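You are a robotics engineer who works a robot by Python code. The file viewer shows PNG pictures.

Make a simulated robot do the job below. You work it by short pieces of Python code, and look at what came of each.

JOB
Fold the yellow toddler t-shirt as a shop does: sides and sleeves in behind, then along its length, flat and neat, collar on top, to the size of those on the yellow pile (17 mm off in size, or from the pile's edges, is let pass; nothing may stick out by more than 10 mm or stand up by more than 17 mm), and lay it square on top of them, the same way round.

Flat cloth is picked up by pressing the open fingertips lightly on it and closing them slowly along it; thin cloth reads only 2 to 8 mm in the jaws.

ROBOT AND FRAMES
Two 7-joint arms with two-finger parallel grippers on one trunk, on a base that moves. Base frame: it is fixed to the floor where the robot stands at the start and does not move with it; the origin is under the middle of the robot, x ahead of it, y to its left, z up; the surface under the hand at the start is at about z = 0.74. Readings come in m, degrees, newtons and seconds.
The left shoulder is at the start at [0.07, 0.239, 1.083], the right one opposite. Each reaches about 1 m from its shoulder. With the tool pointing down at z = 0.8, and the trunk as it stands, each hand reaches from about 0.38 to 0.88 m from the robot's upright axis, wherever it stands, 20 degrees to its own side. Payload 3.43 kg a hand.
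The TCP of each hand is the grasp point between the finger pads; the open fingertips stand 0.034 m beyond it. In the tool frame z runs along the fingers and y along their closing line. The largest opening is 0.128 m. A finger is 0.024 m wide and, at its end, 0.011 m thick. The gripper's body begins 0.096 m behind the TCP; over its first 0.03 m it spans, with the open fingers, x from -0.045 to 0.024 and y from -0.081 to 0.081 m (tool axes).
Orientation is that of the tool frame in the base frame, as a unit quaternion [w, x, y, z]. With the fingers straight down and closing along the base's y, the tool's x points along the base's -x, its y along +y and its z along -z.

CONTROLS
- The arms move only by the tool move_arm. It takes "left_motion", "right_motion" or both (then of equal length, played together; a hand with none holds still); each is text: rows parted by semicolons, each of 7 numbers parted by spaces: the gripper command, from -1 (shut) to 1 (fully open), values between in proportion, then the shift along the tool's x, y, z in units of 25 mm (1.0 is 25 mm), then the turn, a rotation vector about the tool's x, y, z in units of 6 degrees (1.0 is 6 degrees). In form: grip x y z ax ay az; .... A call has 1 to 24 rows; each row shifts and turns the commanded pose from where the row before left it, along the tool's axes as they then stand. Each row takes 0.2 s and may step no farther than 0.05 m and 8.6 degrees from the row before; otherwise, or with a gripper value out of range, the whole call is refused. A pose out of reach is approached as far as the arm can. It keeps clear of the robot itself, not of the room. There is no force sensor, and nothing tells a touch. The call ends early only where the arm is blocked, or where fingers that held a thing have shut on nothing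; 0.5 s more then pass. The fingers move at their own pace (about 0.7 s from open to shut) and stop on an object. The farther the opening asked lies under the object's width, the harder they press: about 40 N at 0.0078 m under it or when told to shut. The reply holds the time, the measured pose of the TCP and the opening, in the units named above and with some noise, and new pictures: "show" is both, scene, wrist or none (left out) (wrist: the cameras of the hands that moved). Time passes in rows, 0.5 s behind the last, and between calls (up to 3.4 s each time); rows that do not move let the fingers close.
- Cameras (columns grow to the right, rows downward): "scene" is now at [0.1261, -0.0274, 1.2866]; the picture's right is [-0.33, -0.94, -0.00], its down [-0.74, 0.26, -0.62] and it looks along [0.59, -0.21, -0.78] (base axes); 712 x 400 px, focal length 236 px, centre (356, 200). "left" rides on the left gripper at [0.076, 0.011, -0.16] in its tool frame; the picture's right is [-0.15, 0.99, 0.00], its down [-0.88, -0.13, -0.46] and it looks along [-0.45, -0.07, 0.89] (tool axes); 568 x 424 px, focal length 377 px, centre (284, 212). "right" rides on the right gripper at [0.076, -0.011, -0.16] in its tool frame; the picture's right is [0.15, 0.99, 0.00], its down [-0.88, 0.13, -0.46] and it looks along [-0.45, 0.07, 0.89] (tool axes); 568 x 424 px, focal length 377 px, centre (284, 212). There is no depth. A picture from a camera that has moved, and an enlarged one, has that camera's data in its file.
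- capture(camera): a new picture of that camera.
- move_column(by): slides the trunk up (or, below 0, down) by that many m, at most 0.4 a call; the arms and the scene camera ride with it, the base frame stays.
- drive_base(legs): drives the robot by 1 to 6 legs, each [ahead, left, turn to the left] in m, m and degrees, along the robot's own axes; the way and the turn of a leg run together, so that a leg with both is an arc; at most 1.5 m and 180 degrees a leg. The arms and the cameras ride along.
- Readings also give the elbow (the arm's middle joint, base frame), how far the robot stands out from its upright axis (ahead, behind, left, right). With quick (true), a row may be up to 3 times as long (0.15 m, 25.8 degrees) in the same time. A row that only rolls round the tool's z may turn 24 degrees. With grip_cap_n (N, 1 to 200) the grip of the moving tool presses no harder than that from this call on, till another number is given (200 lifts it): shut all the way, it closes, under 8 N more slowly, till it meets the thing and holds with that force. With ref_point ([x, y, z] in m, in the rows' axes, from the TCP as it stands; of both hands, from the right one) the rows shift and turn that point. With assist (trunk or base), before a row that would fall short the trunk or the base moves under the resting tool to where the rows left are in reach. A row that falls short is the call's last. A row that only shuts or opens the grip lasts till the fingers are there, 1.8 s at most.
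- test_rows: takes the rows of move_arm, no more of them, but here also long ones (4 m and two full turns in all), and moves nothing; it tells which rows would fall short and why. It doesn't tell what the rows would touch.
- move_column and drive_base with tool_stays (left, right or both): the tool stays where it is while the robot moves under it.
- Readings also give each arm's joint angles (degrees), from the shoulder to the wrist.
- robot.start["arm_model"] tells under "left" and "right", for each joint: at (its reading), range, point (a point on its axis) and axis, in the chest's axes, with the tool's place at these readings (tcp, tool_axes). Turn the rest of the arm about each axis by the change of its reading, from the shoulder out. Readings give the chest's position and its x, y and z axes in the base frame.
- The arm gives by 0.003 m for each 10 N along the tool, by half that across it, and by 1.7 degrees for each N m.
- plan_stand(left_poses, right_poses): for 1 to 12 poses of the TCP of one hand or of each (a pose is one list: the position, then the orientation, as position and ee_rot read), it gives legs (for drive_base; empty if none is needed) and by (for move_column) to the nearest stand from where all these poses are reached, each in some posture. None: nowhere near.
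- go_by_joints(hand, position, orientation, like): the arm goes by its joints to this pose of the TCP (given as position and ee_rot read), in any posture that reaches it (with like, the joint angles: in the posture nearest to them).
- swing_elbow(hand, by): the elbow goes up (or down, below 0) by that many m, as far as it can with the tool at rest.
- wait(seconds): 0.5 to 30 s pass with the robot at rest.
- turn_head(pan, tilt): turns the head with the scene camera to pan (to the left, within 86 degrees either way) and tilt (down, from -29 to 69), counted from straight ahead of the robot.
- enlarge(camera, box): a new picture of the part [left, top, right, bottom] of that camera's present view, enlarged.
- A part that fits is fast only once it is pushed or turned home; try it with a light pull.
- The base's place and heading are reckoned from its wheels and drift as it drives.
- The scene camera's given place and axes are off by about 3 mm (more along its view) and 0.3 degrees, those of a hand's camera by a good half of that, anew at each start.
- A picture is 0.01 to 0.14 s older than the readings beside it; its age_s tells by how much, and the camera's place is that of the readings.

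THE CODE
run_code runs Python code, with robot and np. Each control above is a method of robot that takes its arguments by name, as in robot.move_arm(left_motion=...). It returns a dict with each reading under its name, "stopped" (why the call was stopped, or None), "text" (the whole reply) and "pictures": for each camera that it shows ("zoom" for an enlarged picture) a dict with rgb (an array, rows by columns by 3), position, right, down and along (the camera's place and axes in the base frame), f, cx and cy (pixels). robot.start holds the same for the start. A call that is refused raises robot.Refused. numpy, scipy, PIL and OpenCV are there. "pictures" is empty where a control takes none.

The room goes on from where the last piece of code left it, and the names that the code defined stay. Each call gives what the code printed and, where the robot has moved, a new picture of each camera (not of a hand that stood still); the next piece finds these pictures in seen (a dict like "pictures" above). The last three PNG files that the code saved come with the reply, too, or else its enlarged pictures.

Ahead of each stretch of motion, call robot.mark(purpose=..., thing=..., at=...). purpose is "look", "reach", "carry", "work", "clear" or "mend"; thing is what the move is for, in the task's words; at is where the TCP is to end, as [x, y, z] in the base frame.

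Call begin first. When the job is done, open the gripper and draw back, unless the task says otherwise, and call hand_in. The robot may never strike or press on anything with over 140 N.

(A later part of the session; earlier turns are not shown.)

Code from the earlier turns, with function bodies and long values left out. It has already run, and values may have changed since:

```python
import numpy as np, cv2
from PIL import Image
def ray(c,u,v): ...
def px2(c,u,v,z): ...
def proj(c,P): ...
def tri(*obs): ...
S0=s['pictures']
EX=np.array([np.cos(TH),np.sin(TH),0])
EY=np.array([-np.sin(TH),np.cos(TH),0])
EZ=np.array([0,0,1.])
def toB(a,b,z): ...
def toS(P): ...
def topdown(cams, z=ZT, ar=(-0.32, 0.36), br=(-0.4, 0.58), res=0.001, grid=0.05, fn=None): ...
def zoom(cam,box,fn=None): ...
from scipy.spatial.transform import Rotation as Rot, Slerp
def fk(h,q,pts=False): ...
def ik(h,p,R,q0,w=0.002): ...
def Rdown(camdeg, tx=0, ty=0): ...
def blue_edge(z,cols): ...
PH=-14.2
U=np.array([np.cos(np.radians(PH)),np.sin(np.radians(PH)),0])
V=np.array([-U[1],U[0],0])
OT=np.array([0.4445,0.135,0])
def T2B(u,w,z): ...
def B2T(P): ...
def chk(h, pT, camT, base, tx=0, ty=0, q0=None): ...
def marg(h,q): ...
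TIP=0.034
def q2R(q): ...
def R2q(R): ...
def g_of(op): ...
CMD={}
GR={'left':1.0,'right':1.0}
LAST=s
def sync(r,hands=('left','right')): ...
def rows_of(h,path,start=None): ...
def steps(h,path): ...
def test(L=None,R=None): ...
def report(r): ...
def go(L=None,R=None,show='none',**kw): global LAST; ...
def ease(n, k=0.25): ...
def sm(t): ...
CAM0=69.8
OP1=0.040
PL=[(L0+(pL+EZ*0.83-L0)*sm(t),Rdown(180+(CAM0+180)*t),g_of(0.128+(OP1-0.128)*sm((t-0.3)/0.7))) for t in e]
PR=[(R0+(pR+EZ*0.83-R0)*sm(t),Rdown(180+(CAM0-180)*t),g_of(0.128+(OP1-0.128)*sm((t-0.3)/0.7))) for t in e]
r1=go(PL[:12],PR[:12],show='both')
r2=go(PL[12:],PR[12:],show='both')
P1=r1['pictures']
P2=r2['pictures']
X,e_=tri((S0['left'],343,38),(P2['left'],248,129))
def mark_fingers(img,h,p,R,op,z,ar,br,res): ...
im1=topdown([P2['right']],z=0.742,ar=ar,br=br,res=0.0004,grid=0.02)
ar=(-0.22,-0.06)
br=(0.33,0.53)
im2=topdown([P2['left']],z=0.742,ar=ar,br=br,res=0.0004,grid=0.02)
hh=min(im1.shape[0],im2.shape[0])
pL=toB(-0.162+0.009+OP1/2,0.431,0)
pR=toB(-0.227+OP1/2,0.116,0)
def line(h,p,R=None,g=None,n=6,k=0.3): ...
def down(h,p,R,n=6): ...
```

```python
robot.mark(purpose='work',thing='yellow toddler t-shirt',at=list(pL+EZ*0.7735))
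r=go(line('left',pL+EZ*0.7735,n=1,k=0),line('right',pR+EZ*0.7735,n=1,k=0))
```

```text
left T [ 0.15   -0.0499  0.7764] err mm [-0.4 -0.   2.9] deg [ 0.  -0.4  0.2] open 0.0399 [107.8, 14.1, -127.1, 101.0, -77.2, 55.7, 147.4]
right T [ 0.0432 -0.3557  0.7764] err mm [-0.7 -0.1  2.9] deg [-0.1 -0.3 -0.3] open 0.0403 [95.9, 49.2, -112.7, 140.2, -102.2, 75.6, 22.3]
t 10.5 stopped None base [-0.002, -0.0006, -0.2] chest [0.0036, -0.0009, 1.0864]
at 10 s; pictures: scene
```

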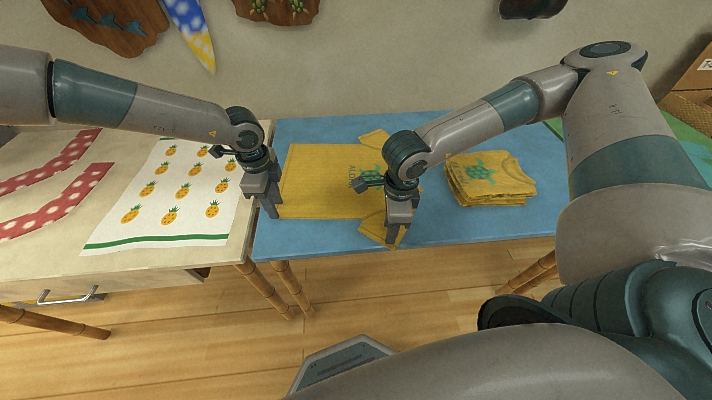

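```python
c=robot.capture(camera='left'); print(c['text']); print(c.keys())
print({k:v for k,v in c['pictures']['left'].items() if k!='rgb'})
print({k:v for k,v in seen['scene'].items() if k!='rgb'})
```

```text
taken
dict_keys(['stopped', 'text', 'taken', 'pictures'])
{'position': array([0.6125, 0.1169, 0.9359]), 'right': array([ 0.8799, -0.475 ,  0.006 ]), 'down': array([-0.4261, -0.7836,  0.4521]), 'along': array([-0.2101, -0.4003, -0.892 ]), 'f': 377.1, 'cx': 284.0, 'cy': 212.0, 'age_s': 0.097}
{'position': array([ 0.1255, -0.0264,  1.2908]), 'right': array([-3.347e-01, -9.423e-01,  4.000e-04]), 'down': array([-0.7381,  0.2619, -0.6218]), 'along': array([ 0.5858, -0.2084, -0.7832]), 'f': 235.6, 'cx': 356.0, 'cy': 200.0, 'age_s': 0.109}
at 11 s; pictures: none, as the robot has not moved
```

```python
ZC=0.7765
def close_path(h,op0,z=None,shift=None,rate=0.005,hold=1):
    p,R=CMD[h]; p=p.copy()
    if z is not None: p[2]=z
    ops=list(np.arange(op0-rate,0.0049,-rate))+[0.0]
    out=[]
    for o in ops:
        q=p+(0 if shift is None else shift*(op0-o)/op0)
        out.append((q,R,g_of(o)))
    return out+[out[-1]]*hold
r=go(close_path('left',OP1,0.7742),close_path('right',OP1,0.7742),show='both')
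```

```text
left T [ 0.1502 -0.05    0.7766] err mm [-0.2 -0.1  2.4] deg [-0.2 -0.4  0.2] open 0.0048 [107.8, 14.3, -126.9, 101.0, -77.2, 55.7, 147.2]
right T [ 0.0435 -0.3556  0.7764] err mm [-0.4 -0.1  2.2] deg [ 0.2 -0.3 -0.2] open 0.0048 [95.8, 49.4, -112.5, 140.1, -102.2, 75.4, 22.0]
t 18.2 stopped None base [-0.002, -0.0006, -0.2] chest [0.0035, -0.0009, 1.0863]
at 18 s; pictures: scene, right, left
```

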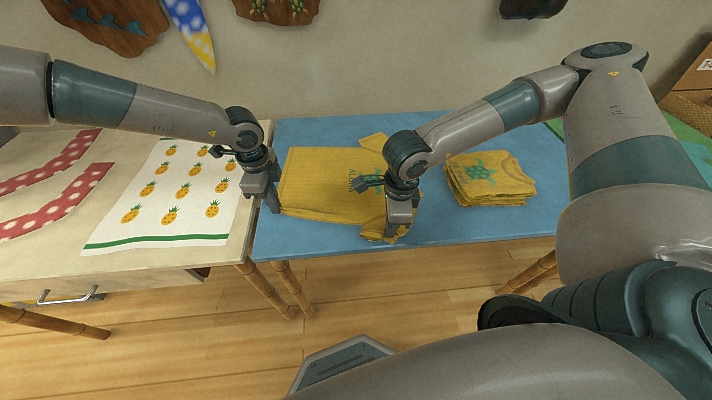

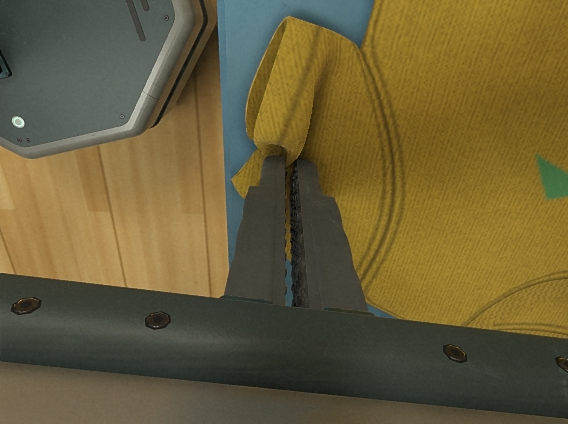

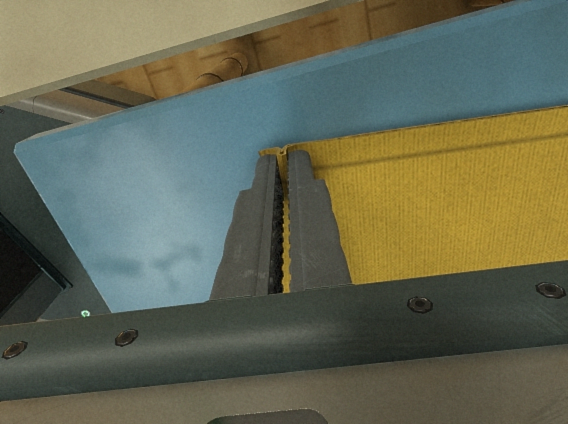

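```python
zoom('right',[200,0,400,220],'a.png');zoom('left',[235,120,335,200],'b.png');zoom('scene',[250,120,440,260],'c.png');
```

```text
at 18 s; pictures: a.png, b.png, c.png
```

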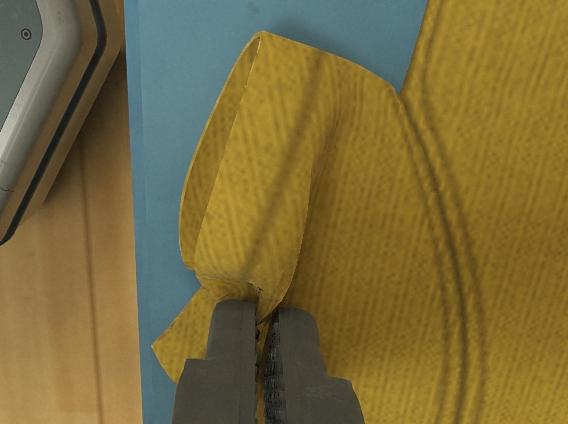

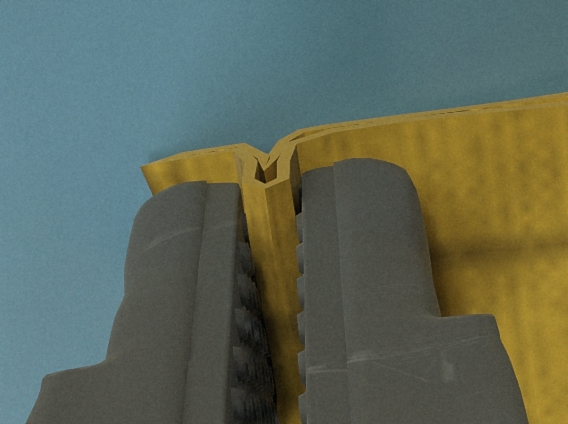

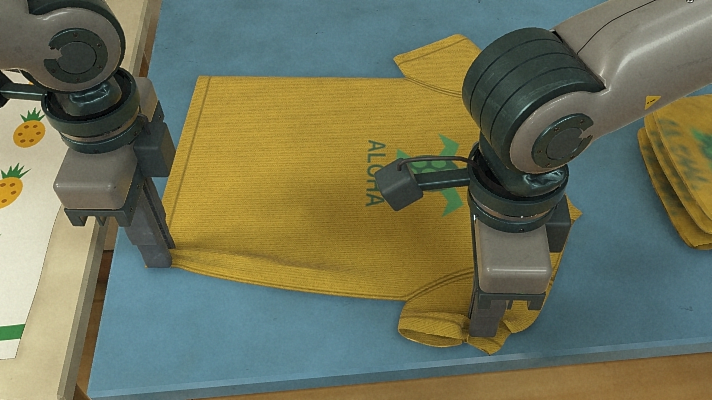

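```python
DA,DB=0.074,0.3145
def pair(H,th,yaw):
    Rz=Rot.from_euler('z',yaw,degrees=True).as_matrix(); t=np.radians(th)
    return H+Rz@(-DA*np.cos(t)*EX-DB*EY)+DA*np.sin(t)*EZ
H0=pL+EZ*0.7765; H1=toB(-0.055,0.431,0.93)
PL=[];PR=[]
for t in ease(10,0.35):
    H=H0+(H1-H0)*np.array([t**1.5,t**1.5,t]); PL.append((H,Rdown(CAM0),-1)); PR.append((pair(H,70*t,0),Rdown(CAM0),-1))
print(steps('left',PL),steps('right',PR)); test(PL,PR)
print(Rdown(0,25)[:,2])
wc=-0.38;u0=-0.025
for base in [(-0.33,-0.33,0,1.17),(-0.33,-0.31,-4,1.17)]:
  print(base)
  for nm,h,p,c,tx in [('now','left',B2T(PL[-1][0]),84,0),('now','right',B2T(PR[-1][0]),84,0),('hang','right',(u0+.116,wc+.24,1.25),0,25),('hang','left',(u0+.431,wc+.24,1.176),0,0),
    ('rev','right',(u0+.116,wc-.17,0.87),0,0),('rev','left',(u0+.431,wc-.12,0.81),0,-20),('s2','right',(u0+.116,wc+.21,0.7765),0,0),('s2','left',(u0+.431,wc+.135,0.7765),0,0)]:
    q,e,er=chk(h,p,c,base,tx); print(' ',nm,h,q.round(0),round(e,4),round(er,1))
```

```text
(np.float64(0.0279), np.float64(0.0)) (np.float64(0.0411), np.float64(0.0))
every row is in reach
[ 0.          0.42261826 -0.90630779]
(-0.33, -0.33, 0, 1.17)
  now left [  97.   50. -101.  112.  -88.   84.  145.] 0.0 0.0
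  now right [ 109.   22. -104.  114.  -76.   77.    4.] 0.0 0.0
  hang right [ 138.    5. -101.   96.  -39.   57.   82.] 0.0 0.0
  hang left [ 117.   19. -107.   55.  -65.   98.   34.] 0.0 0.0
  rev right [  84.   51.  -96.  136. -100.   85.   85.] 0.0 0.0
  rev left [ 79. -13. -95.  30. -78.  67.  39.] 0.0 0.0
  s2 right [  77.   -5. -102.   98. -105.   82.  106.] 0.0 0.0
  s2 left [  81.   12. -101.   58.  -91.   75.   47.] 0.0 0.0
(-0.33, -0.31, -4, 1.17)
  now left [ 96.  54. -99. 115. -88.  85. 149.] 0.0 0.0
  now right [ 109.   20. -103.  112.  -75.   78.    1.] 0.0 0.0
  hang right [ 139.    4. -101.   96.  -35.   56.   77.] 0.0 0.0
  hang left [ 119.   23. -110.   60.  -63.   97.   38.] 0.0 0.0
  rev right [ 85.  49. -97. 133. -99.  85.  81.] 0.0 0.0
  rev left [ 81.  -8. -99.  36. -75.  64.  44.] 0.0 0.0
  s2 right [  74.   -6.  -99.   98. -107.   85.  102.] 0.0 0.0
  s2 left [ 81.  17. -99.  62. -92.  75.  51.] 0.0 0.0
at 18 s; pictures: scene
```

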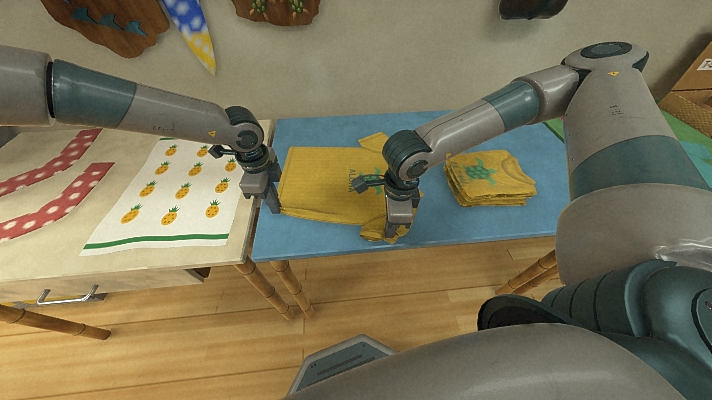

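```python
robot.mark(purpose='work',thing='yellow toddler t-shirt (turn it face down)',at=list(H1))
r=go(PL,PR,show='both')
zoom('scene',[230,60,470,260],'a.png');
```

```text
left T [ 0.2272 -0.0579  0.9306] err mm [-0.8  0.2  0.6] deg [-0.1 -0.2  0.2] open 0.0046 [115.2, 11.7, -117.2, 83.0, -62.1, 73.1, 131.3]
right T [ 0.169  -0.3694  0.9997] err mm [-1.2 -1.1  0.2] deg [-0.  -0.2 -0.3] open 0.0046 [117.6, 50.7, -100.9, 115.7, -70.3, 92.1, -5.9]
t 20.8 stopped None base [-0.002, -0.0006, -0.2] chest [0.0047, -0.0012, 1.0824]
at 21 s; pictures: scene, right, left, a.png
```

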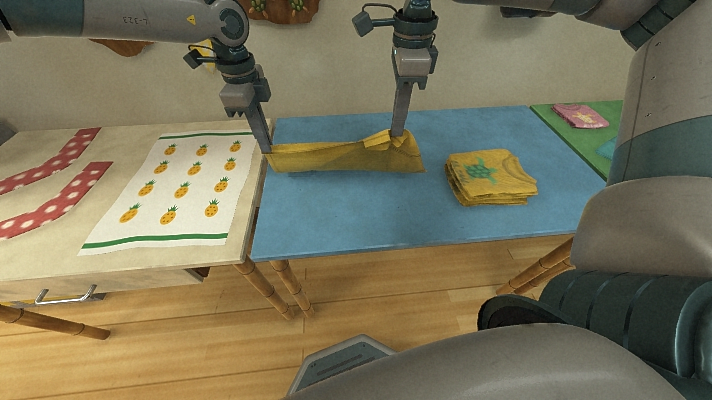

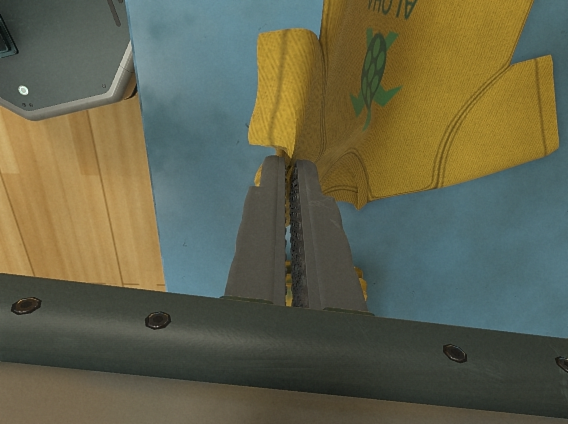

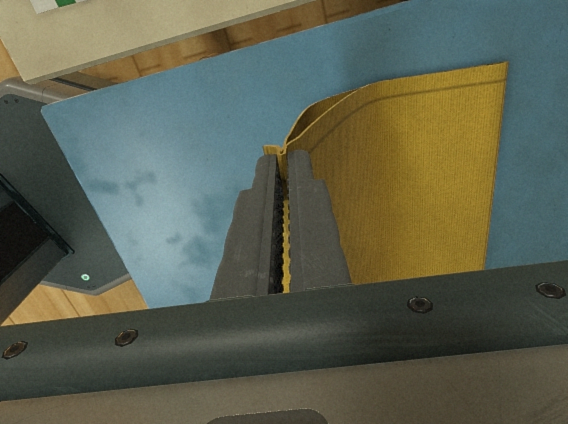

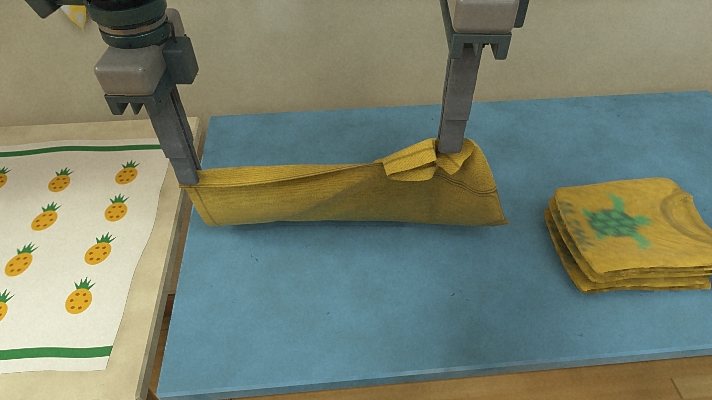

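```python
def leg_to(u,w,hd,r=None):
    r=r or LAST; x,y,h=r['robot x, y, heading']; P=T2B(u,w,0); th=(hd+PH)-h
    d=Rot.from_euler('z',-(h+th/2),degrees=True).apply([P[0]-x,P[1]-y,0])/np.sinc(np.radians(th/2)/np.pi)
    return [round(float(d[0]),4),round(float(d[1]),4),round(float(th),2)]
pile_A=zoom('scene',[436,135,546,215])
lg=leg_to(-0.33,-0.32,-2); print(lg)
robot.mark(purpose='carry',thing='yellow toddler t-shirt',at=list(H1))
r=robot.drive_base(legs=[lg],tool_stays='both'); LAST=r; report(r)
r=robot.move_column(by=0.09); LAST=r; report(r)
```

```text
[0.0612, -0.0861, -16.0]
left T [ 0.2267 -0.0564  0.9303] err mm [-0.9  1.8  0.3] deg [-0.2 -0.1 -0.3] open 0.0046 [127.6, 46.1, -128.2, 113.4, -70.0, 72.1, 141.4]
right T [ 0.1677 -0.3682  1.0002] err mm [-2.2  0.4  0.7] deg [ 0.1  0.1 -0.4] open 0.0046 [115.1, 21.8, -96.2, 110.5, -67.1, 85.2, 0.8]
t 24.0 stopped None base [0.0489, -0.0934, -16.2] chest [0.0519, -0.0921, 1.0826]
left T [ 0.227  -0.0565  1.0195] err mm [-0.6  1.6 89.5] deg [-0.3 -0.  -0.3] open 0.0046 [127.6, 46.0, -128.2, 113.5, -69.9, 72.1, 141.4]
right T [ 0.1683 -0.3676  1.0899] err mm [-1.4  0.8 90.4] deg [ 0.1  0.1 -0.4] open 0.0046 [115.2, 21.8, -96.3, 110.4, -67.0, 85.1, 0.8]
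t 25.9 stopped None base [0.0489, -0.0933, -16.2] chest [0.0527, -0.0921, 1.1721]
at 26 s; pictures: scene, right, left, 032_zoom.png
```

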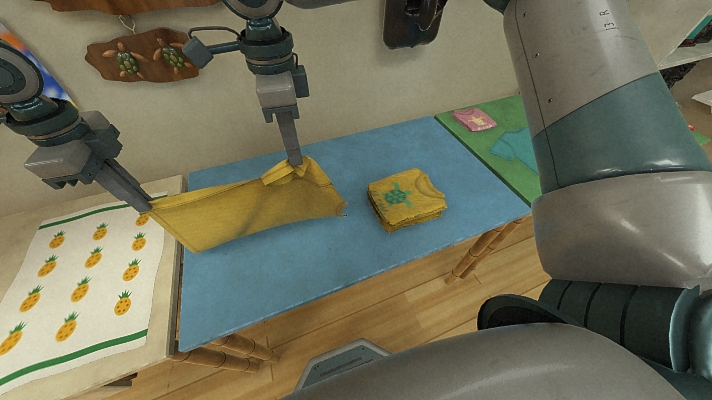

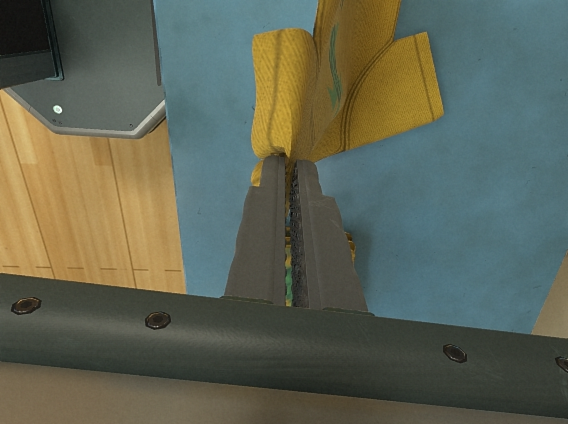

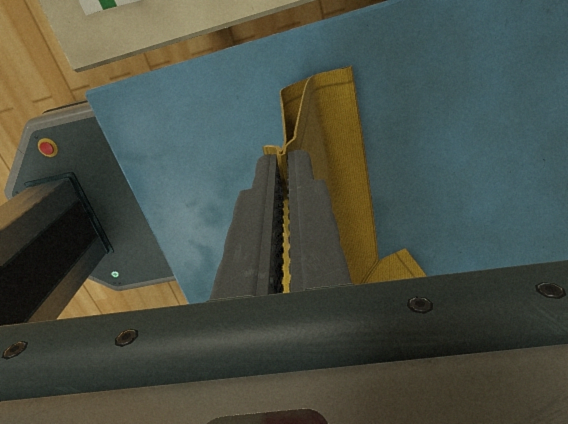

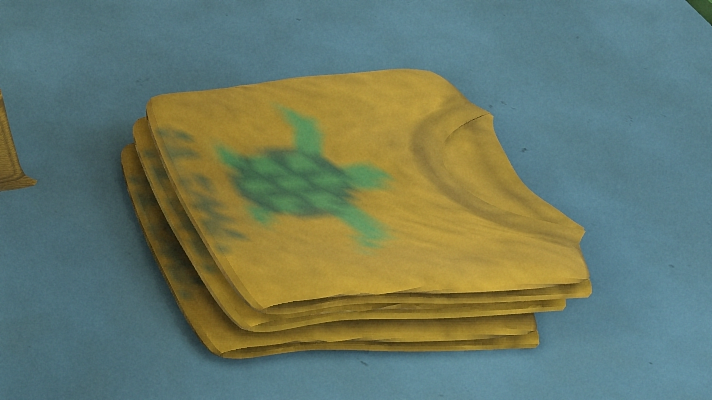

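```python
def tmap(cams,z=0.7425,ur=(-0.08,0.62),wr=(-0.9,0.05),res=0.001,grid=0.05,fn=None,alpha=0.25):
    A=ur[1]-res*np.arange(int(round((ur[1]-ur[0])/res)));B=wr[1]-res*np.arange(int(round((wr[1]-wr[0])/res)))
    AA,BB=np.meshgrid(A,B,indexing='ij')
    P=OT+AA[...,None]*U+BB[...,None]*V+z*EZ
    out=np.zeros(AA.shape+(3,),np.uint8)
    for c in cams:
        uv=(proj(c,P)-0.5).astype(np.float32); h,w=c['rgb'].shape[:2]
        im=cv2.remap(np.ascontiguousarray(c['rgb']),uv[...,0],uv[...,1],cv2.INTER_CUBIC)
        m=(uv[...,0]>=0)&(uv[...,0]<w-1)&(uv[...,1]>=0)&(uv[...,1]<h-1)&(((P-c['position'])@c['along'])>0)
        out[m]=im[m]
    if grid:
        ov=out.copy(); As=np.arange(np.ceil(ur[0]/grid-1e-6)*grid,ur[1],grid); Bs=np.arange(np.ceil(wr[0]/grid-1e-6)*grid,wr[1],grid)
        for a in As: y=int(round((ur[1]-a)/res)); cv2.line(ov,(0,y),(out.shape[1],y),(255,255,255),1)
        for b in Bs: x=int(round((wr[1]-b)/res)); cv2.line(ov,(x,0),(x,out.shape[0]),(255,255,255),1)
        out=cv2.addWeighted(ov,alpha,out,1-alpha,0)
        for a in As: cv2.putText(out,'%d'%round(a*1000),(2,int(round((ur[1]-a)/res))-2),0,0.4,(255,255,255),1)
        for b in Bs: cv2.putText(out,'%d'%round(b*1000),(int(round((wr[1]-b)/res))+2,12),0,0.4,(255,255,255),1)
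    if fn: Image.fromarray(out).save(fn)
    return out
pile_B=zoom('scene',[352,158,462,240],'a.png')
zt=zoom('scene',[165,130,545,360])
tmap([seen['scene'],zt],fn='b.png')
tmap([seen['right'],seen['left']],fn='c.png');
```

```text
at 26 s; pictures: a.png, b.png, c.png
```

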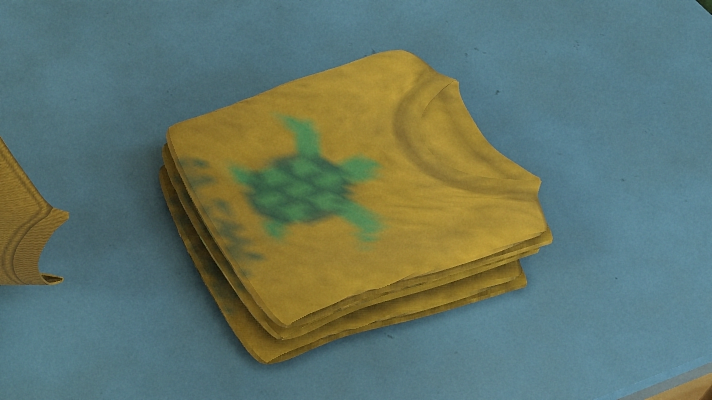

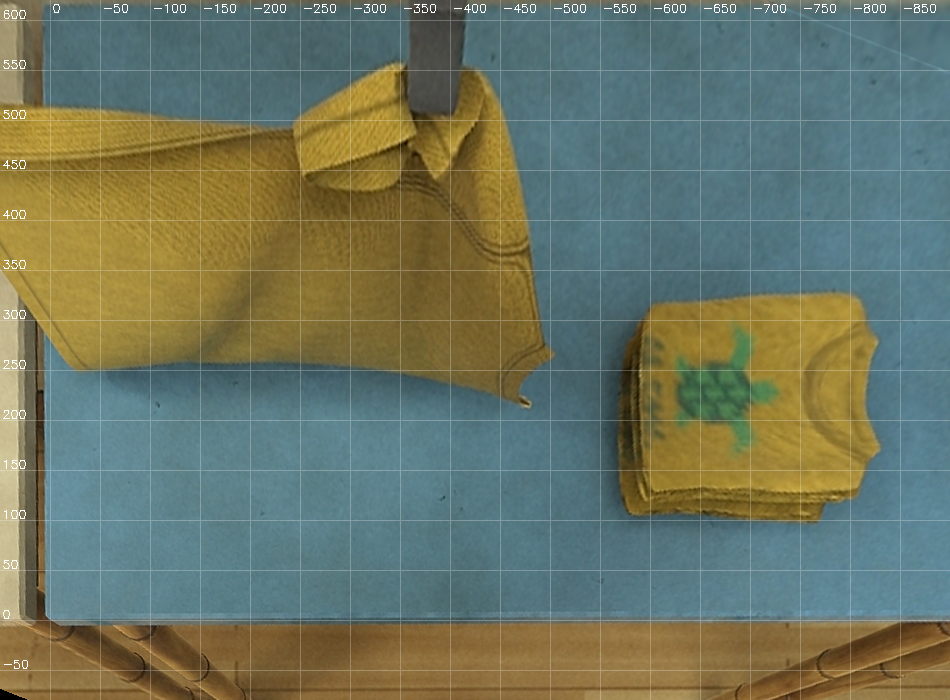

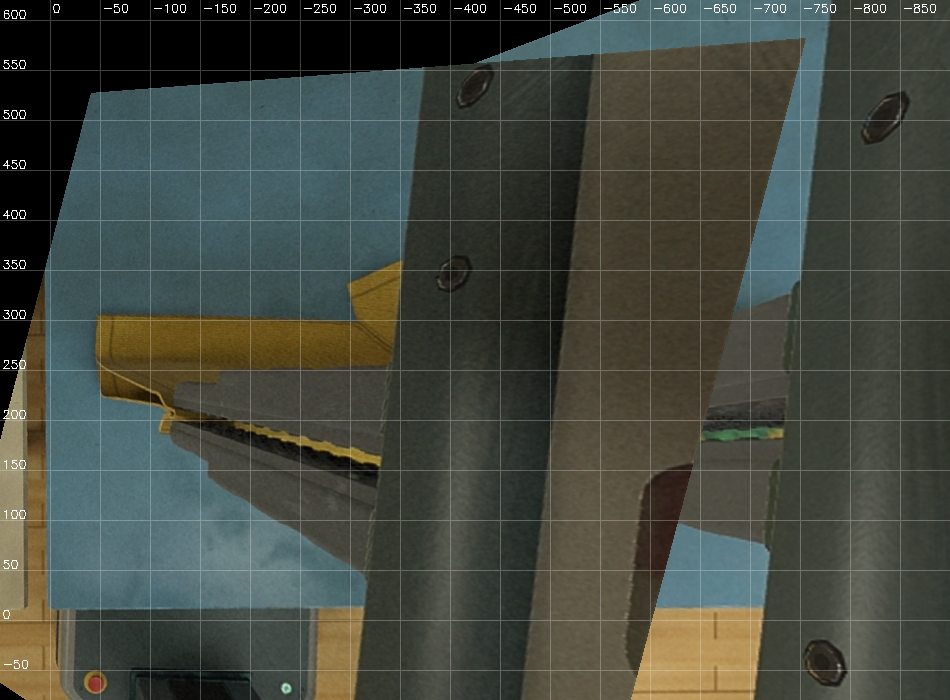

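```python
for nm,a,b in [('tipfar',(492,114),(457,80)),('tipnear',(585,233),(541,178)),('NL',(265,308),(287,326)),('NR',(588,280),(549,231)),('FL',(149,99),(168,128)),('FR',(432,70),(405,51)),('botNR',(539,348),(527,288)),('botNL',(224,358),(266,363))]:
    X,e_=tri((pile_A,*a),(pile_B,*b)); print(nm,B2T(X).round(4),e_)
sync(LAST)
wc=-0.38;u0=-0.025
Hs=CMD['left'][0].copy(); He=T2B(u0+.431,wc+.245,1.178)
Ss=CMD['right'][0].copy(); dS=Ss-pair(Hs,70,0); print(dS)
PL=[];PR=[]
n=22
for i in range(1,n+1):
    t=i/n; a=sm(t/0.6); b=sm((t-0.15)/0.85)
    H=Hs+(He-Hs)*np.array([b,b,a]); yaw=-84*b
    PL.append((H,Rdown(CAM0+yaw),-1)); PR.append((pair(H,70+20*a,yaw)+dS*(1-a),Rdown(CAM0+yaw,20*b),-1))
print(steps('left',PL),steps('right',PR)); test(PL,PR)
print([B2T(p[0]).round(3) for p in PR[::4]])
```

```text
tipfar [ 0.2401 -0.7888  0.7943] [array([-0.4, -0.4]), array([0.4, 0.2])]
tipnear [ 0.146  -0.7976  0.7866] [array([-1.7, -1.3]), array([1.5, 0.7])]
NL [ 0.0951 -0.5786  0.8046] [array([-0.6, -0.6]), array([0.6, 0.3])]
NR [ 0.1021 -0.7675  0.7978] [array([0.8, 0.4]), array([-0.7, -0.4])]
FL [ 0.2697 -0.5786  0.7979] [array([-0.5, -0.6]), array([0.6, 0.3])]
FR [ 0.2722 -0.7622  0.8039] [array([1.1, 0.6]), array([-0.9, -0.5])]
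botNR [ 0.0913 -0.7599  0.7523] [array([-0.3, -0.3]), array([0.3, 0.1])]
botNL [ 0.0987 -0.5739  0.758 ] [array([-2.7, -2.5]), array([2.7, 1.7])]
[-0.00085094 -0.00078327  0.00086275]
(np.float64(0.0207), np.float64(6.73)) (np.float64(0.0251), np.float64(6.92))
every row is in reach
[array([ 0.169, -0.368,  1.093]), array([ 0.17 , -0.368,  1.143]), array([ 0.13 , -0.357,  1.214]), array([ 0.079, -0.299,  1.252]), array([ 0.07 , -0.202,  1.252]), array([ 0.09 , -0.138,  1.252])]
at 26 s; pictures: scene
```

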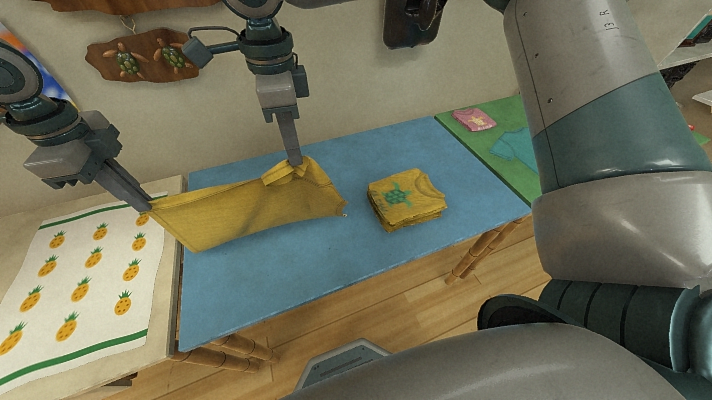

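```python
robot.mark(purpose='work',thing='yellow toddler t-shirt (turn it face down)',at=list(He))
r=go(PL,PR,show='both')
```

```text
left T [ 0.4051 -0.1367  1.1793] err mm [-1.3 -1.4  1.3] deg [ 0.1  0.1 -0.2] open 0.0044 [118.1, 22.2, -107.0, 59.6, -65.0, 98.2, 37.3]
right T [ 0.0902 -0.1381  1.2514] err mm [-2.  -2.7 -0.6] deg [0.1 0.2 0.2] open 0.0029 [140.1, 1.7, -100.4, 93.6, -36.6, 62.1, 80.0]
t 31.9 stopped None base [0.0489, -0.0933, -16.2] chest [0.0526, -0.0922, 1.1725]
at 32 s; pictures: scene, right, left
```

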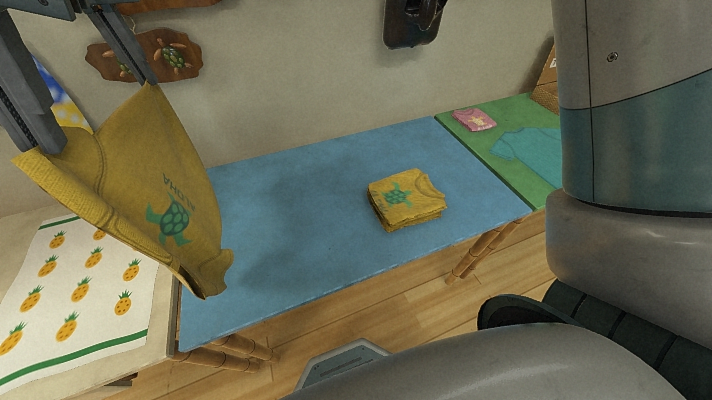

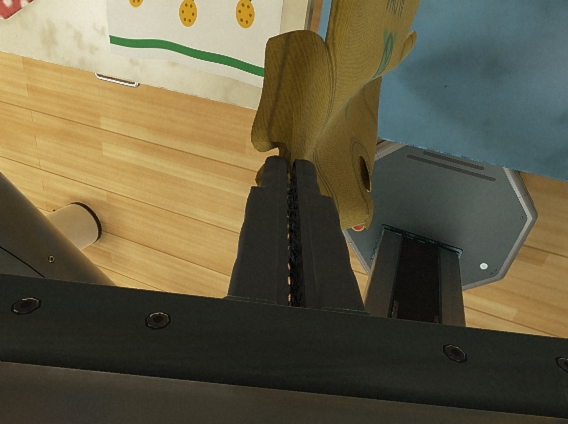

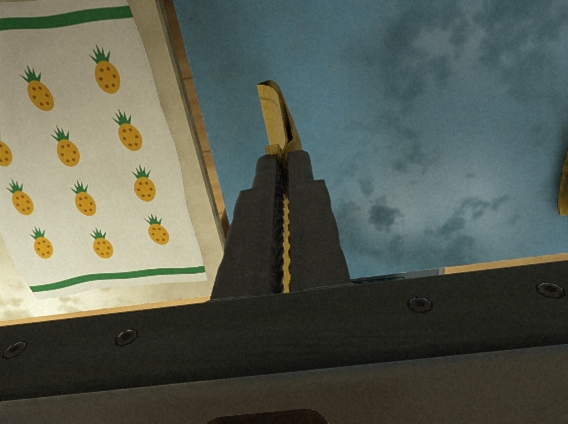

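```python
zoom('scene',[0,70,260,310],'a.png');zoom('right',[220,0,440,240],'b.png');zoom('scene',[0,110,120,200],'c.png');
```

```text
at 34 s; pictures: a.png, b.png, c.png
```

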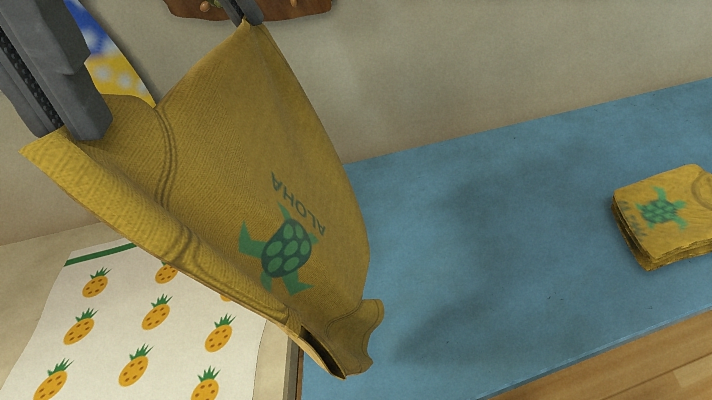

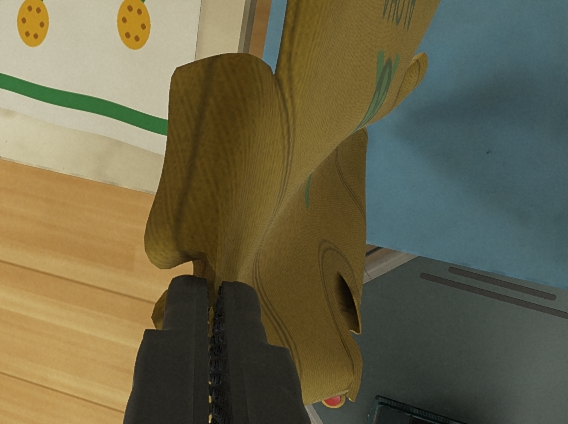

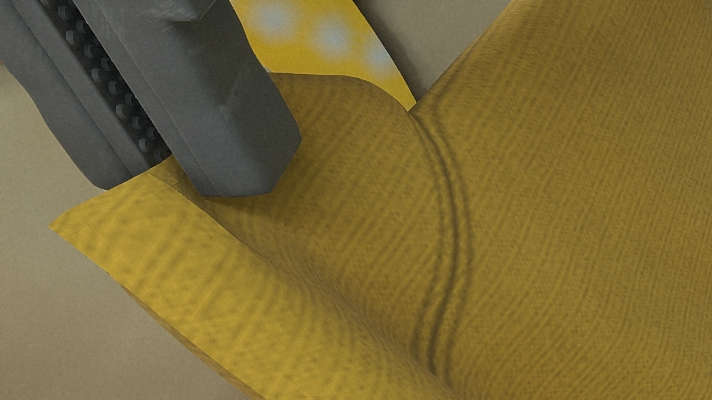

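```python
from scipy.interpolate import CubicSpline,PchipInterpolator
sync(LAST)
def tip(h): p,R=CMD[h]; return p+TIP*R[:,2]
def at_tip(tp,R,g): return (tp-TIP*R[:,2],R,g)
def curve(pts,ts):
    pts=np.array(pts,float); d=np.r_[0,np.cumsum(np.linalg.norm(np.diff(pts,axis=0),axis=1))]
    f=PchipInterpolator(d/d[-1],pts); tt=np.linspace(0,1,400); Q=f(tt); l=np.r_[0,np.cumsum(np.linalg.norm(np.diff(Q,axis=0),axis=1))]
    return f(np.interp(np.array(ts)*l[-1],l,tt))
hl=B2T(tip('left')); hr=B2T(tip('right')); print(hl,hr)
def RT(cam,tx=0,ty=0): return Rdown(cam+PH,tx,ty)
ts=ease(20,0.15)
C=curve([(-0.10,1.138),(-0.17,1.101),(-0.30,0.985),(-0.44,0.853),(-0.515,0.785)],ts)
back=[(hl[1]+(-0.10-hl[1])*t,hl[2]+(1.138-hl[2])*t) for t in (0.2,0.6,0.9,1.0)]
PL=[];PR=[]
d0=hr-hl
for i,(w,z) in enumerate(back+list(C)):
    t=0 if i<4 else ts[i-4]; k=min(1,(i+1)/4)
    th=np.radians(90-30*sm(t))
    Hh=np.array([hl[0]-0.001*k,w,z]); d=np.array([-0.311,-DA*np.cos(th),DA*np.sin(th)]); d=d0+(d-d0)*k
    PL.append(at_tip(T2B(*Hh),RT(0,-20*sm((t-0.5)/0.5)),-1)); PR.append(at_tip(T2B(*(Hh+d)),RT(0,20-10*sm(t)),-1))
print(steps('left',PL),steps('right',PR)); test(PL,PR)
```

```text
[ 0.40503574 -0.13664077  1.14530014] [ 0.09004095 -0.126428    1.21946133]
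(np.float64(0.0322), np.float64(3.5)) (np.float64(0.0348), np.float64(0.88))
every row is in reach
at 34 s; pictures: scene
```

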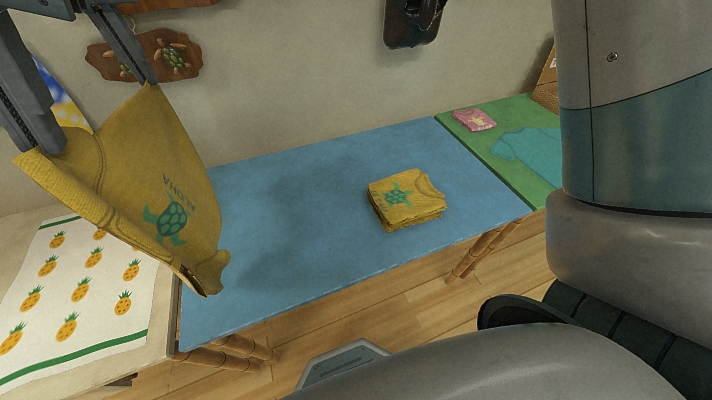

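```python
robot.mark(purpose='work',thing='yellow toddler t-shirt (lay it face down)',at=list(PL[-1][0]))
r=go(PL[:13],PR[:13],show='both')
zoom('scene',[140,110,400,350],'a.png');
```

```text
left T [ 0.4063 -0.2912  1.0272] err mm [ 2.1 -0.7 -0.1] deg [-0.1 -0.2  0.4] open 0.0044 [106.9, 10.0, -108.8, 62.4, -68.2, 83.9, 50.9]
right T [ 0.0937 -0.3168  1.0991] err mm [ 0.5 -0.8  0.8] deg [-0.1 -0.  -0.4] open 0.0029 [136.7, 19.3, -116.4, 123.7, -52.1, 47.3, 82.1]
t 38.2 stopped None base [0.0489, -0.0933, -16.2] chest [0.0525, -0.0934, 1.1728]
at 38 s; pictures: scene, right, left, a.png
```

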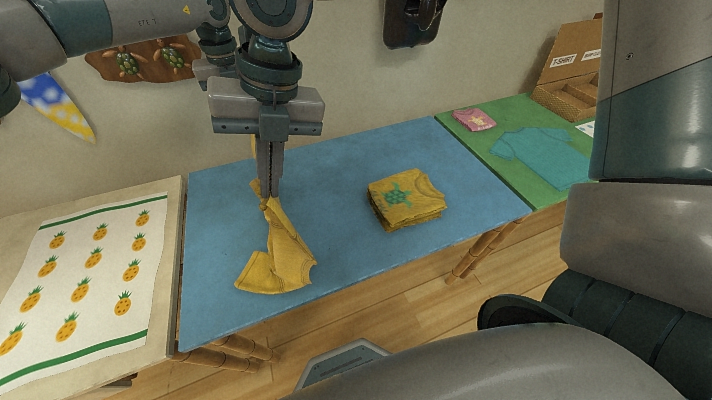

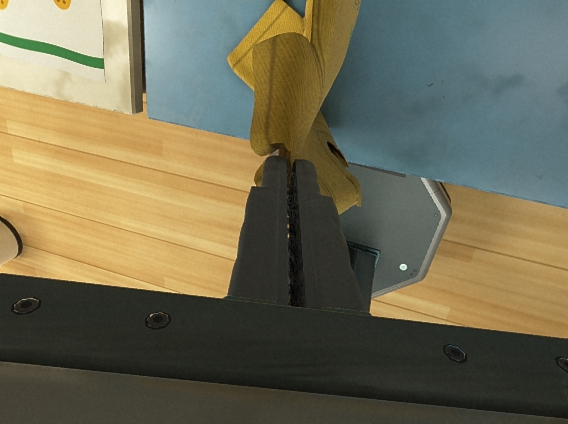

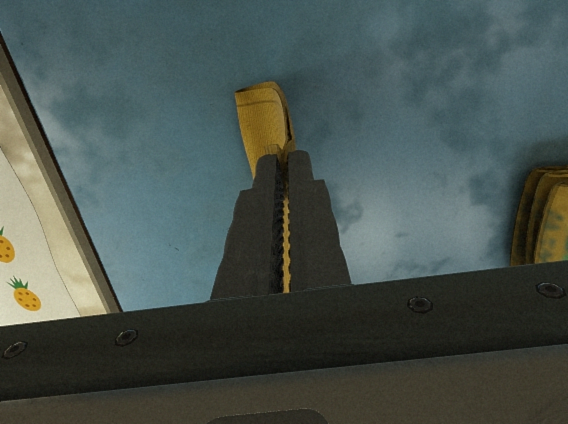

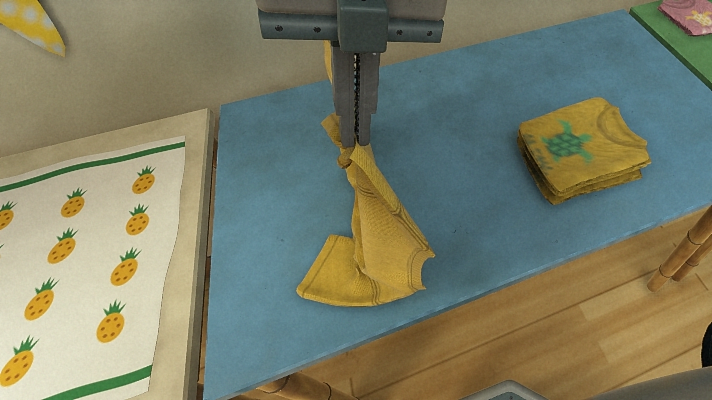

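```python
r=go(PL[13:],PR[13:],show='both')
za=zoom('scene',[190,130,420,330],'a.png')
tmap([r['pictures']['scene'],za],ur=(-0.1,0.52),wr=(-0.7,-0.05),res=0.0008,fn='b.png');
```

```text
left T [ 0.408  -0.5028  0.8171] err mm [ 4.  -0.4  0.2] deg [ 0.  -0.4  0.2] open 0.0044 [83.1, -9.5, -103.8, 36.6, -69.5, 62.1, 43.2]
right T [ 0.0934 -0.5582  0.8838] err mm [ 0.3 -0.4  1.2] deg [-0.1 -0.1 -0.2] open 0.0029 [109.2, 53.1, -124.9, 135.3, -93.7, 58.6, 76.9]
t 42.7 stopped None base [0.0489, -0.0933, -16.2] chest [0.0519, -0.0952, 1.1721]
at 43 s; pictures: scene, right, left, a.png, b.png
```

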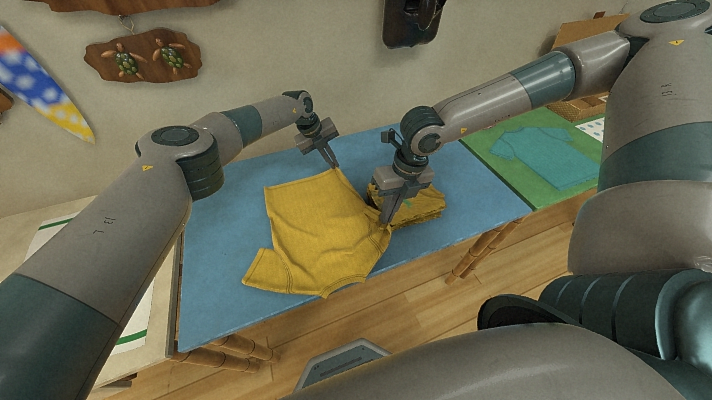

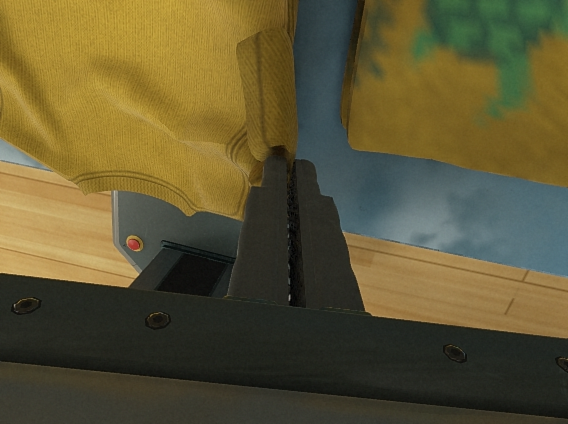

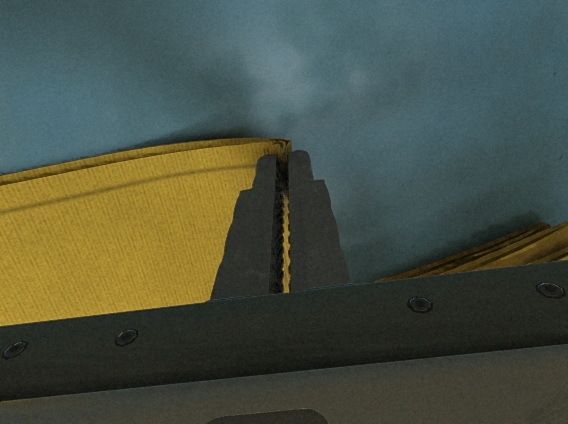

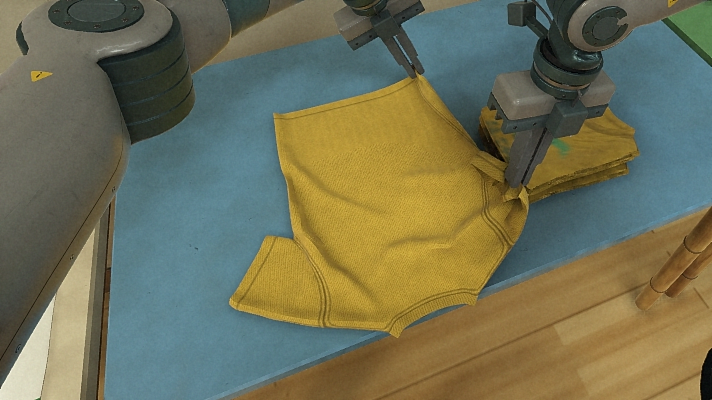

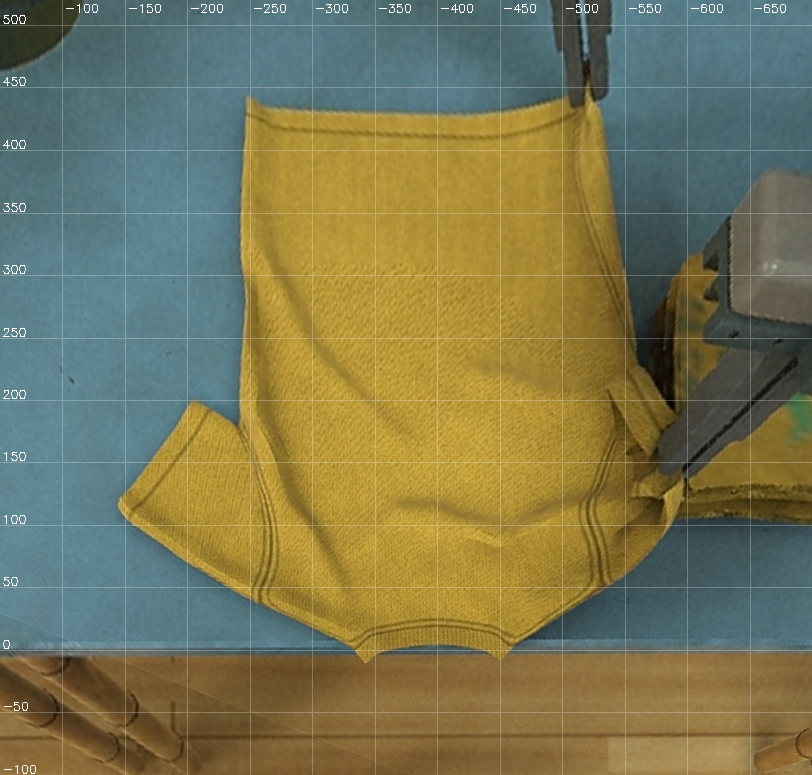

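```python
report(LAST)
zoom('scene',[235,175,345,265],'a.png');zoom('scene',[280,235,400,305],'b.png');zoom('right',[0,0,320,240],'c.png');
```

```text
left T [ 0.408  -0.5028  0.8171] err mm [ 4.  -0.4  0.2] deg [ 0.  -0.4  0.2] open 0.0044 [83.1, -9.5, -103.8, 36.6, -69.5, 62.1, 43.2]
right T [ 0.0934 -0.5582  0.8838] err mm [ 0.3 -0.4  1.2] deg [-0.1 -0.1 -0.2] open 0.0029 [109.2, 53.1, -124.9, 135.3, -93.7, 58.6, 76.9]
t 42.7 stopped None base [0.0489, -0.0933, -16.2] chest [0.0519, -0.0952, 1.1721]
at 43 s; pictures: a.png, b.png, c.png
```

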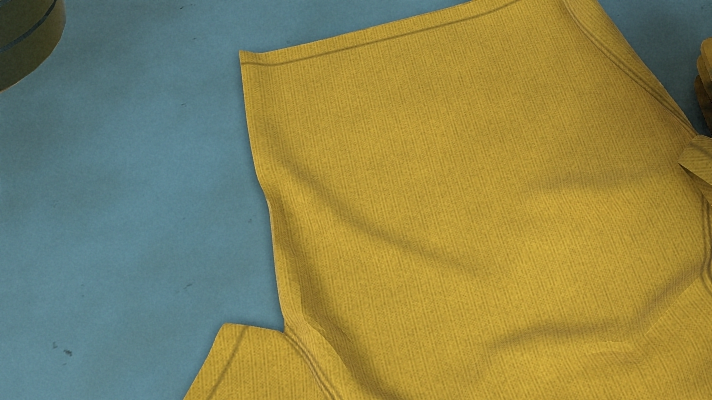

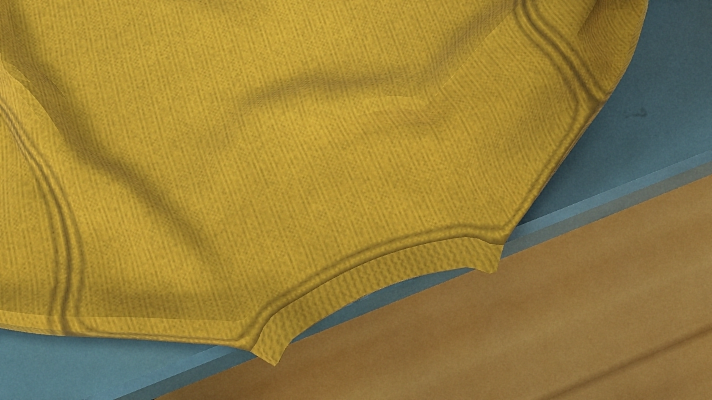

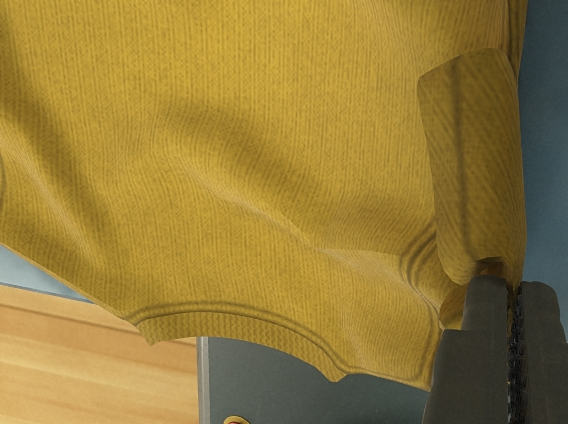

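```python
sync(LAST)
hl=B2T(tip('left')); hr=B2T(tip('right')); print(hl,hr)
ts=ease(12,0.3)
CLp=curve([hl,(0.408,-0.503,0.779),(0.408,-0.490,0.768),(0.408,-0.484,0.756)],ts)
CRp=curve([hr,(0.095,-0.50,0.853),(0.098,-0.45,0.835),(0.102,-0.41,0.80),(0.104,-0.392,0.768)],ts)
PL=[at_tip(T2B(*p),RT(0,-20+20*t),-1) for p,t in zip(CLp,ts)]
PR=[at_tip(T2B(*p),RT(0,10-10*t),-1) for p,t in zip(CRp,ts)]
print([round(float(np.linalg.norm(a-b)),4) for a,b in zip(CLp,CRp)])
print(steps('left',PL),steps('right',PR)); test(PL,PR)
```

```text
[ 0.40823806 -0.51435093  0.78513165] [ 0.09349362 -0.55236283  0.85031307]
[0.3235, 0.3229, 0.3221, 0.3215, 0.3208, 0.3196, 0.3187, 0.3179, 0.3176, 0.3177, 0.3178, 0.3178]
(np.float64(0.0044), np.float64(2.37)) (np.float64(0.0239), np.float64(1.18))
left hand would fall short: row 8, 9, 11 (row 8: joint 2 at its end (1 is at the shoulder); short by 0.004 m and 2.0 degrees; no clear posture reaches the last pose from here; it does with the base 0.1 m ahead and 0.0 to the left; it does with the tool turned by [-7.0, -29.0, 0.0] degrees about the base axes; with assist the robot looks for a place from which the rows are in reach)
at 43 s; pictures: scene
```

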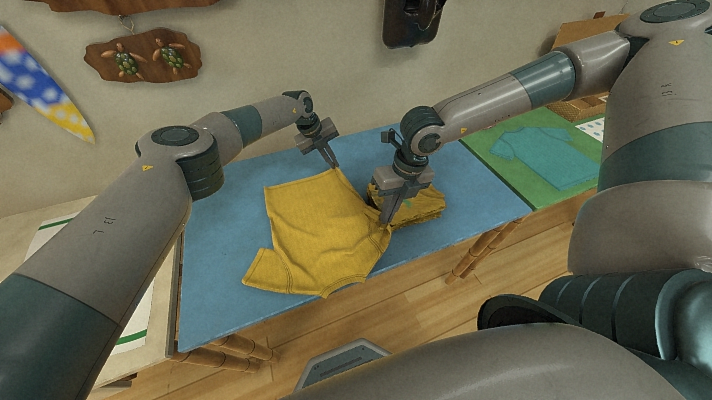

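```python
def segd(a,b,c,d):
    t=np.linspace(0,1,25); A=a+(b-a)*t[:,None]; B=c+(d-c)*t[:,None]
    return np.min(np.linalg.norm(A[:,None]-B[None],axis=2))
def links(h,q):
    p,R,P=fk(h,q,True); cam=p+R@np.array([0.085,0,-0.165])
    return [(P[1],P[3]),(P[3],P[5]),(P[5],p-0.1*R[:,2]),(p-0.165*R[:,2],cam)]
def clear(ql,qr): return np.round([[segd(*a,*b) for b in links('right',qr)] for a in links('left',ql)],3).min(1)
for base in [(-0.33,-0.36,0,1.08),(-0.33,-0.38,-2,1.08),(-0.32,-0.38,-2,1.08),(-0.33,-0.40,0,1.08)]:
    print(base)
    for nm,pl,pr,tl,tr in [('now',B2T(CMD['left'][0]),B2T(CMD['right'][0]),-20,10),('end',(0.408,-0.484,0.78),(0.104,-0.39,0.78),8,5),('s2',(0.41,-0.275,0.7765),(0.105,-0.19,0.7765),0,0),('s2e',(0.41,-0.35,0.78),(0.105,-0.43,0.78),0,0)]:
        a=chk('left',pl,0,base,tl); b=chk('right',pr,0,base,tr)
        print(' ',nm,a[0].round(0),round(a[1],4),b[0].round(0),round(b[1],4),clear(a[0],b[0]))
```

```text
(-0.33, -0.36, 0, 1.08)
  now [  90.   -5. -101.   44.  -68.   68.   45.] 0.0 [ 108.   54. -105.  136.  -81.   72.   81.] 0.0 [0.396 0.277 0.278 0.279]
  end [  84.  -20.  -90.   24. -100.   88.   44.] 0.0028 [ 86.  24. -97. 126. -99.  80. 102.] 0.0 [0.12  0.1   0.229 0.229]
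  s2 [  88.   14. -100.   62.  -86.   81.   48.] 0.0 [ 88.  -6. -99.  99. -93.  81. 105.] 0.0 [0.141 0.135 0.236 0.236]
  s2e [  90.    4. -103.   54.  -82.   79.   49.] 0.0 [ 86.  27. -97. 127. -98.  85. 100.] 0.0 [0.316 0.228 0.234 0.234]
(-0.33, -0.38, -2, 1.08)
  now [  91.    1. -101.   52.  -69.   67.   48.] 0.0 [ 107.   48. -104.  135.  -82.   71.   83.] 0.0 [0.409 0.28  0.278 0.279]
  end [  87.  -17. -104.   24.  -85.   88.   44.] 0.0 [ 86.  19. -97. 123. -99.  80. 102.] 0.0 [0.112 0.107 0.241 0.242]
  s2 [  89.   19. -100.   66.  -87.   80.   49.] 0.0 [  91.  -12. -102.   94.  -89.   77.  103.] 0.0 [0.139 0.139 0.236 0.236]
  s2e [  90.   10. -103.   60.  -84.   79.   51.] 0.0 [  89.   22. -100.  124.  -97.   82.  101.] 0.0 [0.318 0.23  0.234 0.234]
(-0.32, -0.38, -2, 1.08)
  now [  92.    2. -103.   55.  -68.   65.   50.] 0.0 [ 107.   48. -104.  137.  -82.   71.   84.] 0.0 [0.418 0.281 0.278 0.279]
  end [  88.  -14. -105.   32.  -84.   87.   48.] 0.0 [ 85.  19. -97. 124. -99.  81. 104.] 0.0 [0.14  0.12  0.241 0.242]
  s2 [  89.   20. -101.   69.  -87.   80.   51.] 0.0 [  90.  -12. -101.   95.  -90.   79.  105.] 0.0 [0.143 0.144 0.236 0.236]
  s2e [  90.   11. -102.   63.  -85.   80.   53.] 0.0 [  89.   21. -101.  126.  -97.   81.  103.] 0.0 [0.324 0.233 0.234 0.234]
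(-0.33, -0.4, 0, 1.08)
  now [  91.    0. -102.   51.  -67.   66.   46.] 0.0 [ 106.   47. -103.  136.  -82.   71.   87.] 0.0 [0.401 0.278 0.278 0.279]
  end [  87.  -17. -105.   26.  -85.   87.   43.] 0.0 [ 86.  18. -97. 122. -99.  80. 105.] 0.0 [0.108 0.103 0.241 0.242]
  s2 [  89.   18. -100.   65.  -86.   80.   46.] 0.0 [  93.  -12. -104.   92.  -88.   76.  104.] 0.0 [0.13  0.133 0.236 0.236]
  s2e [  90.    9. -103.   59.  -83.   79.   49.] 0.0 [  88.   21. -100.  124.  -97.   82.  103.] 0.0 [0.308 0.227 0.234 0.234]
at 43 s; pictures: none, as the robot has not moved
```

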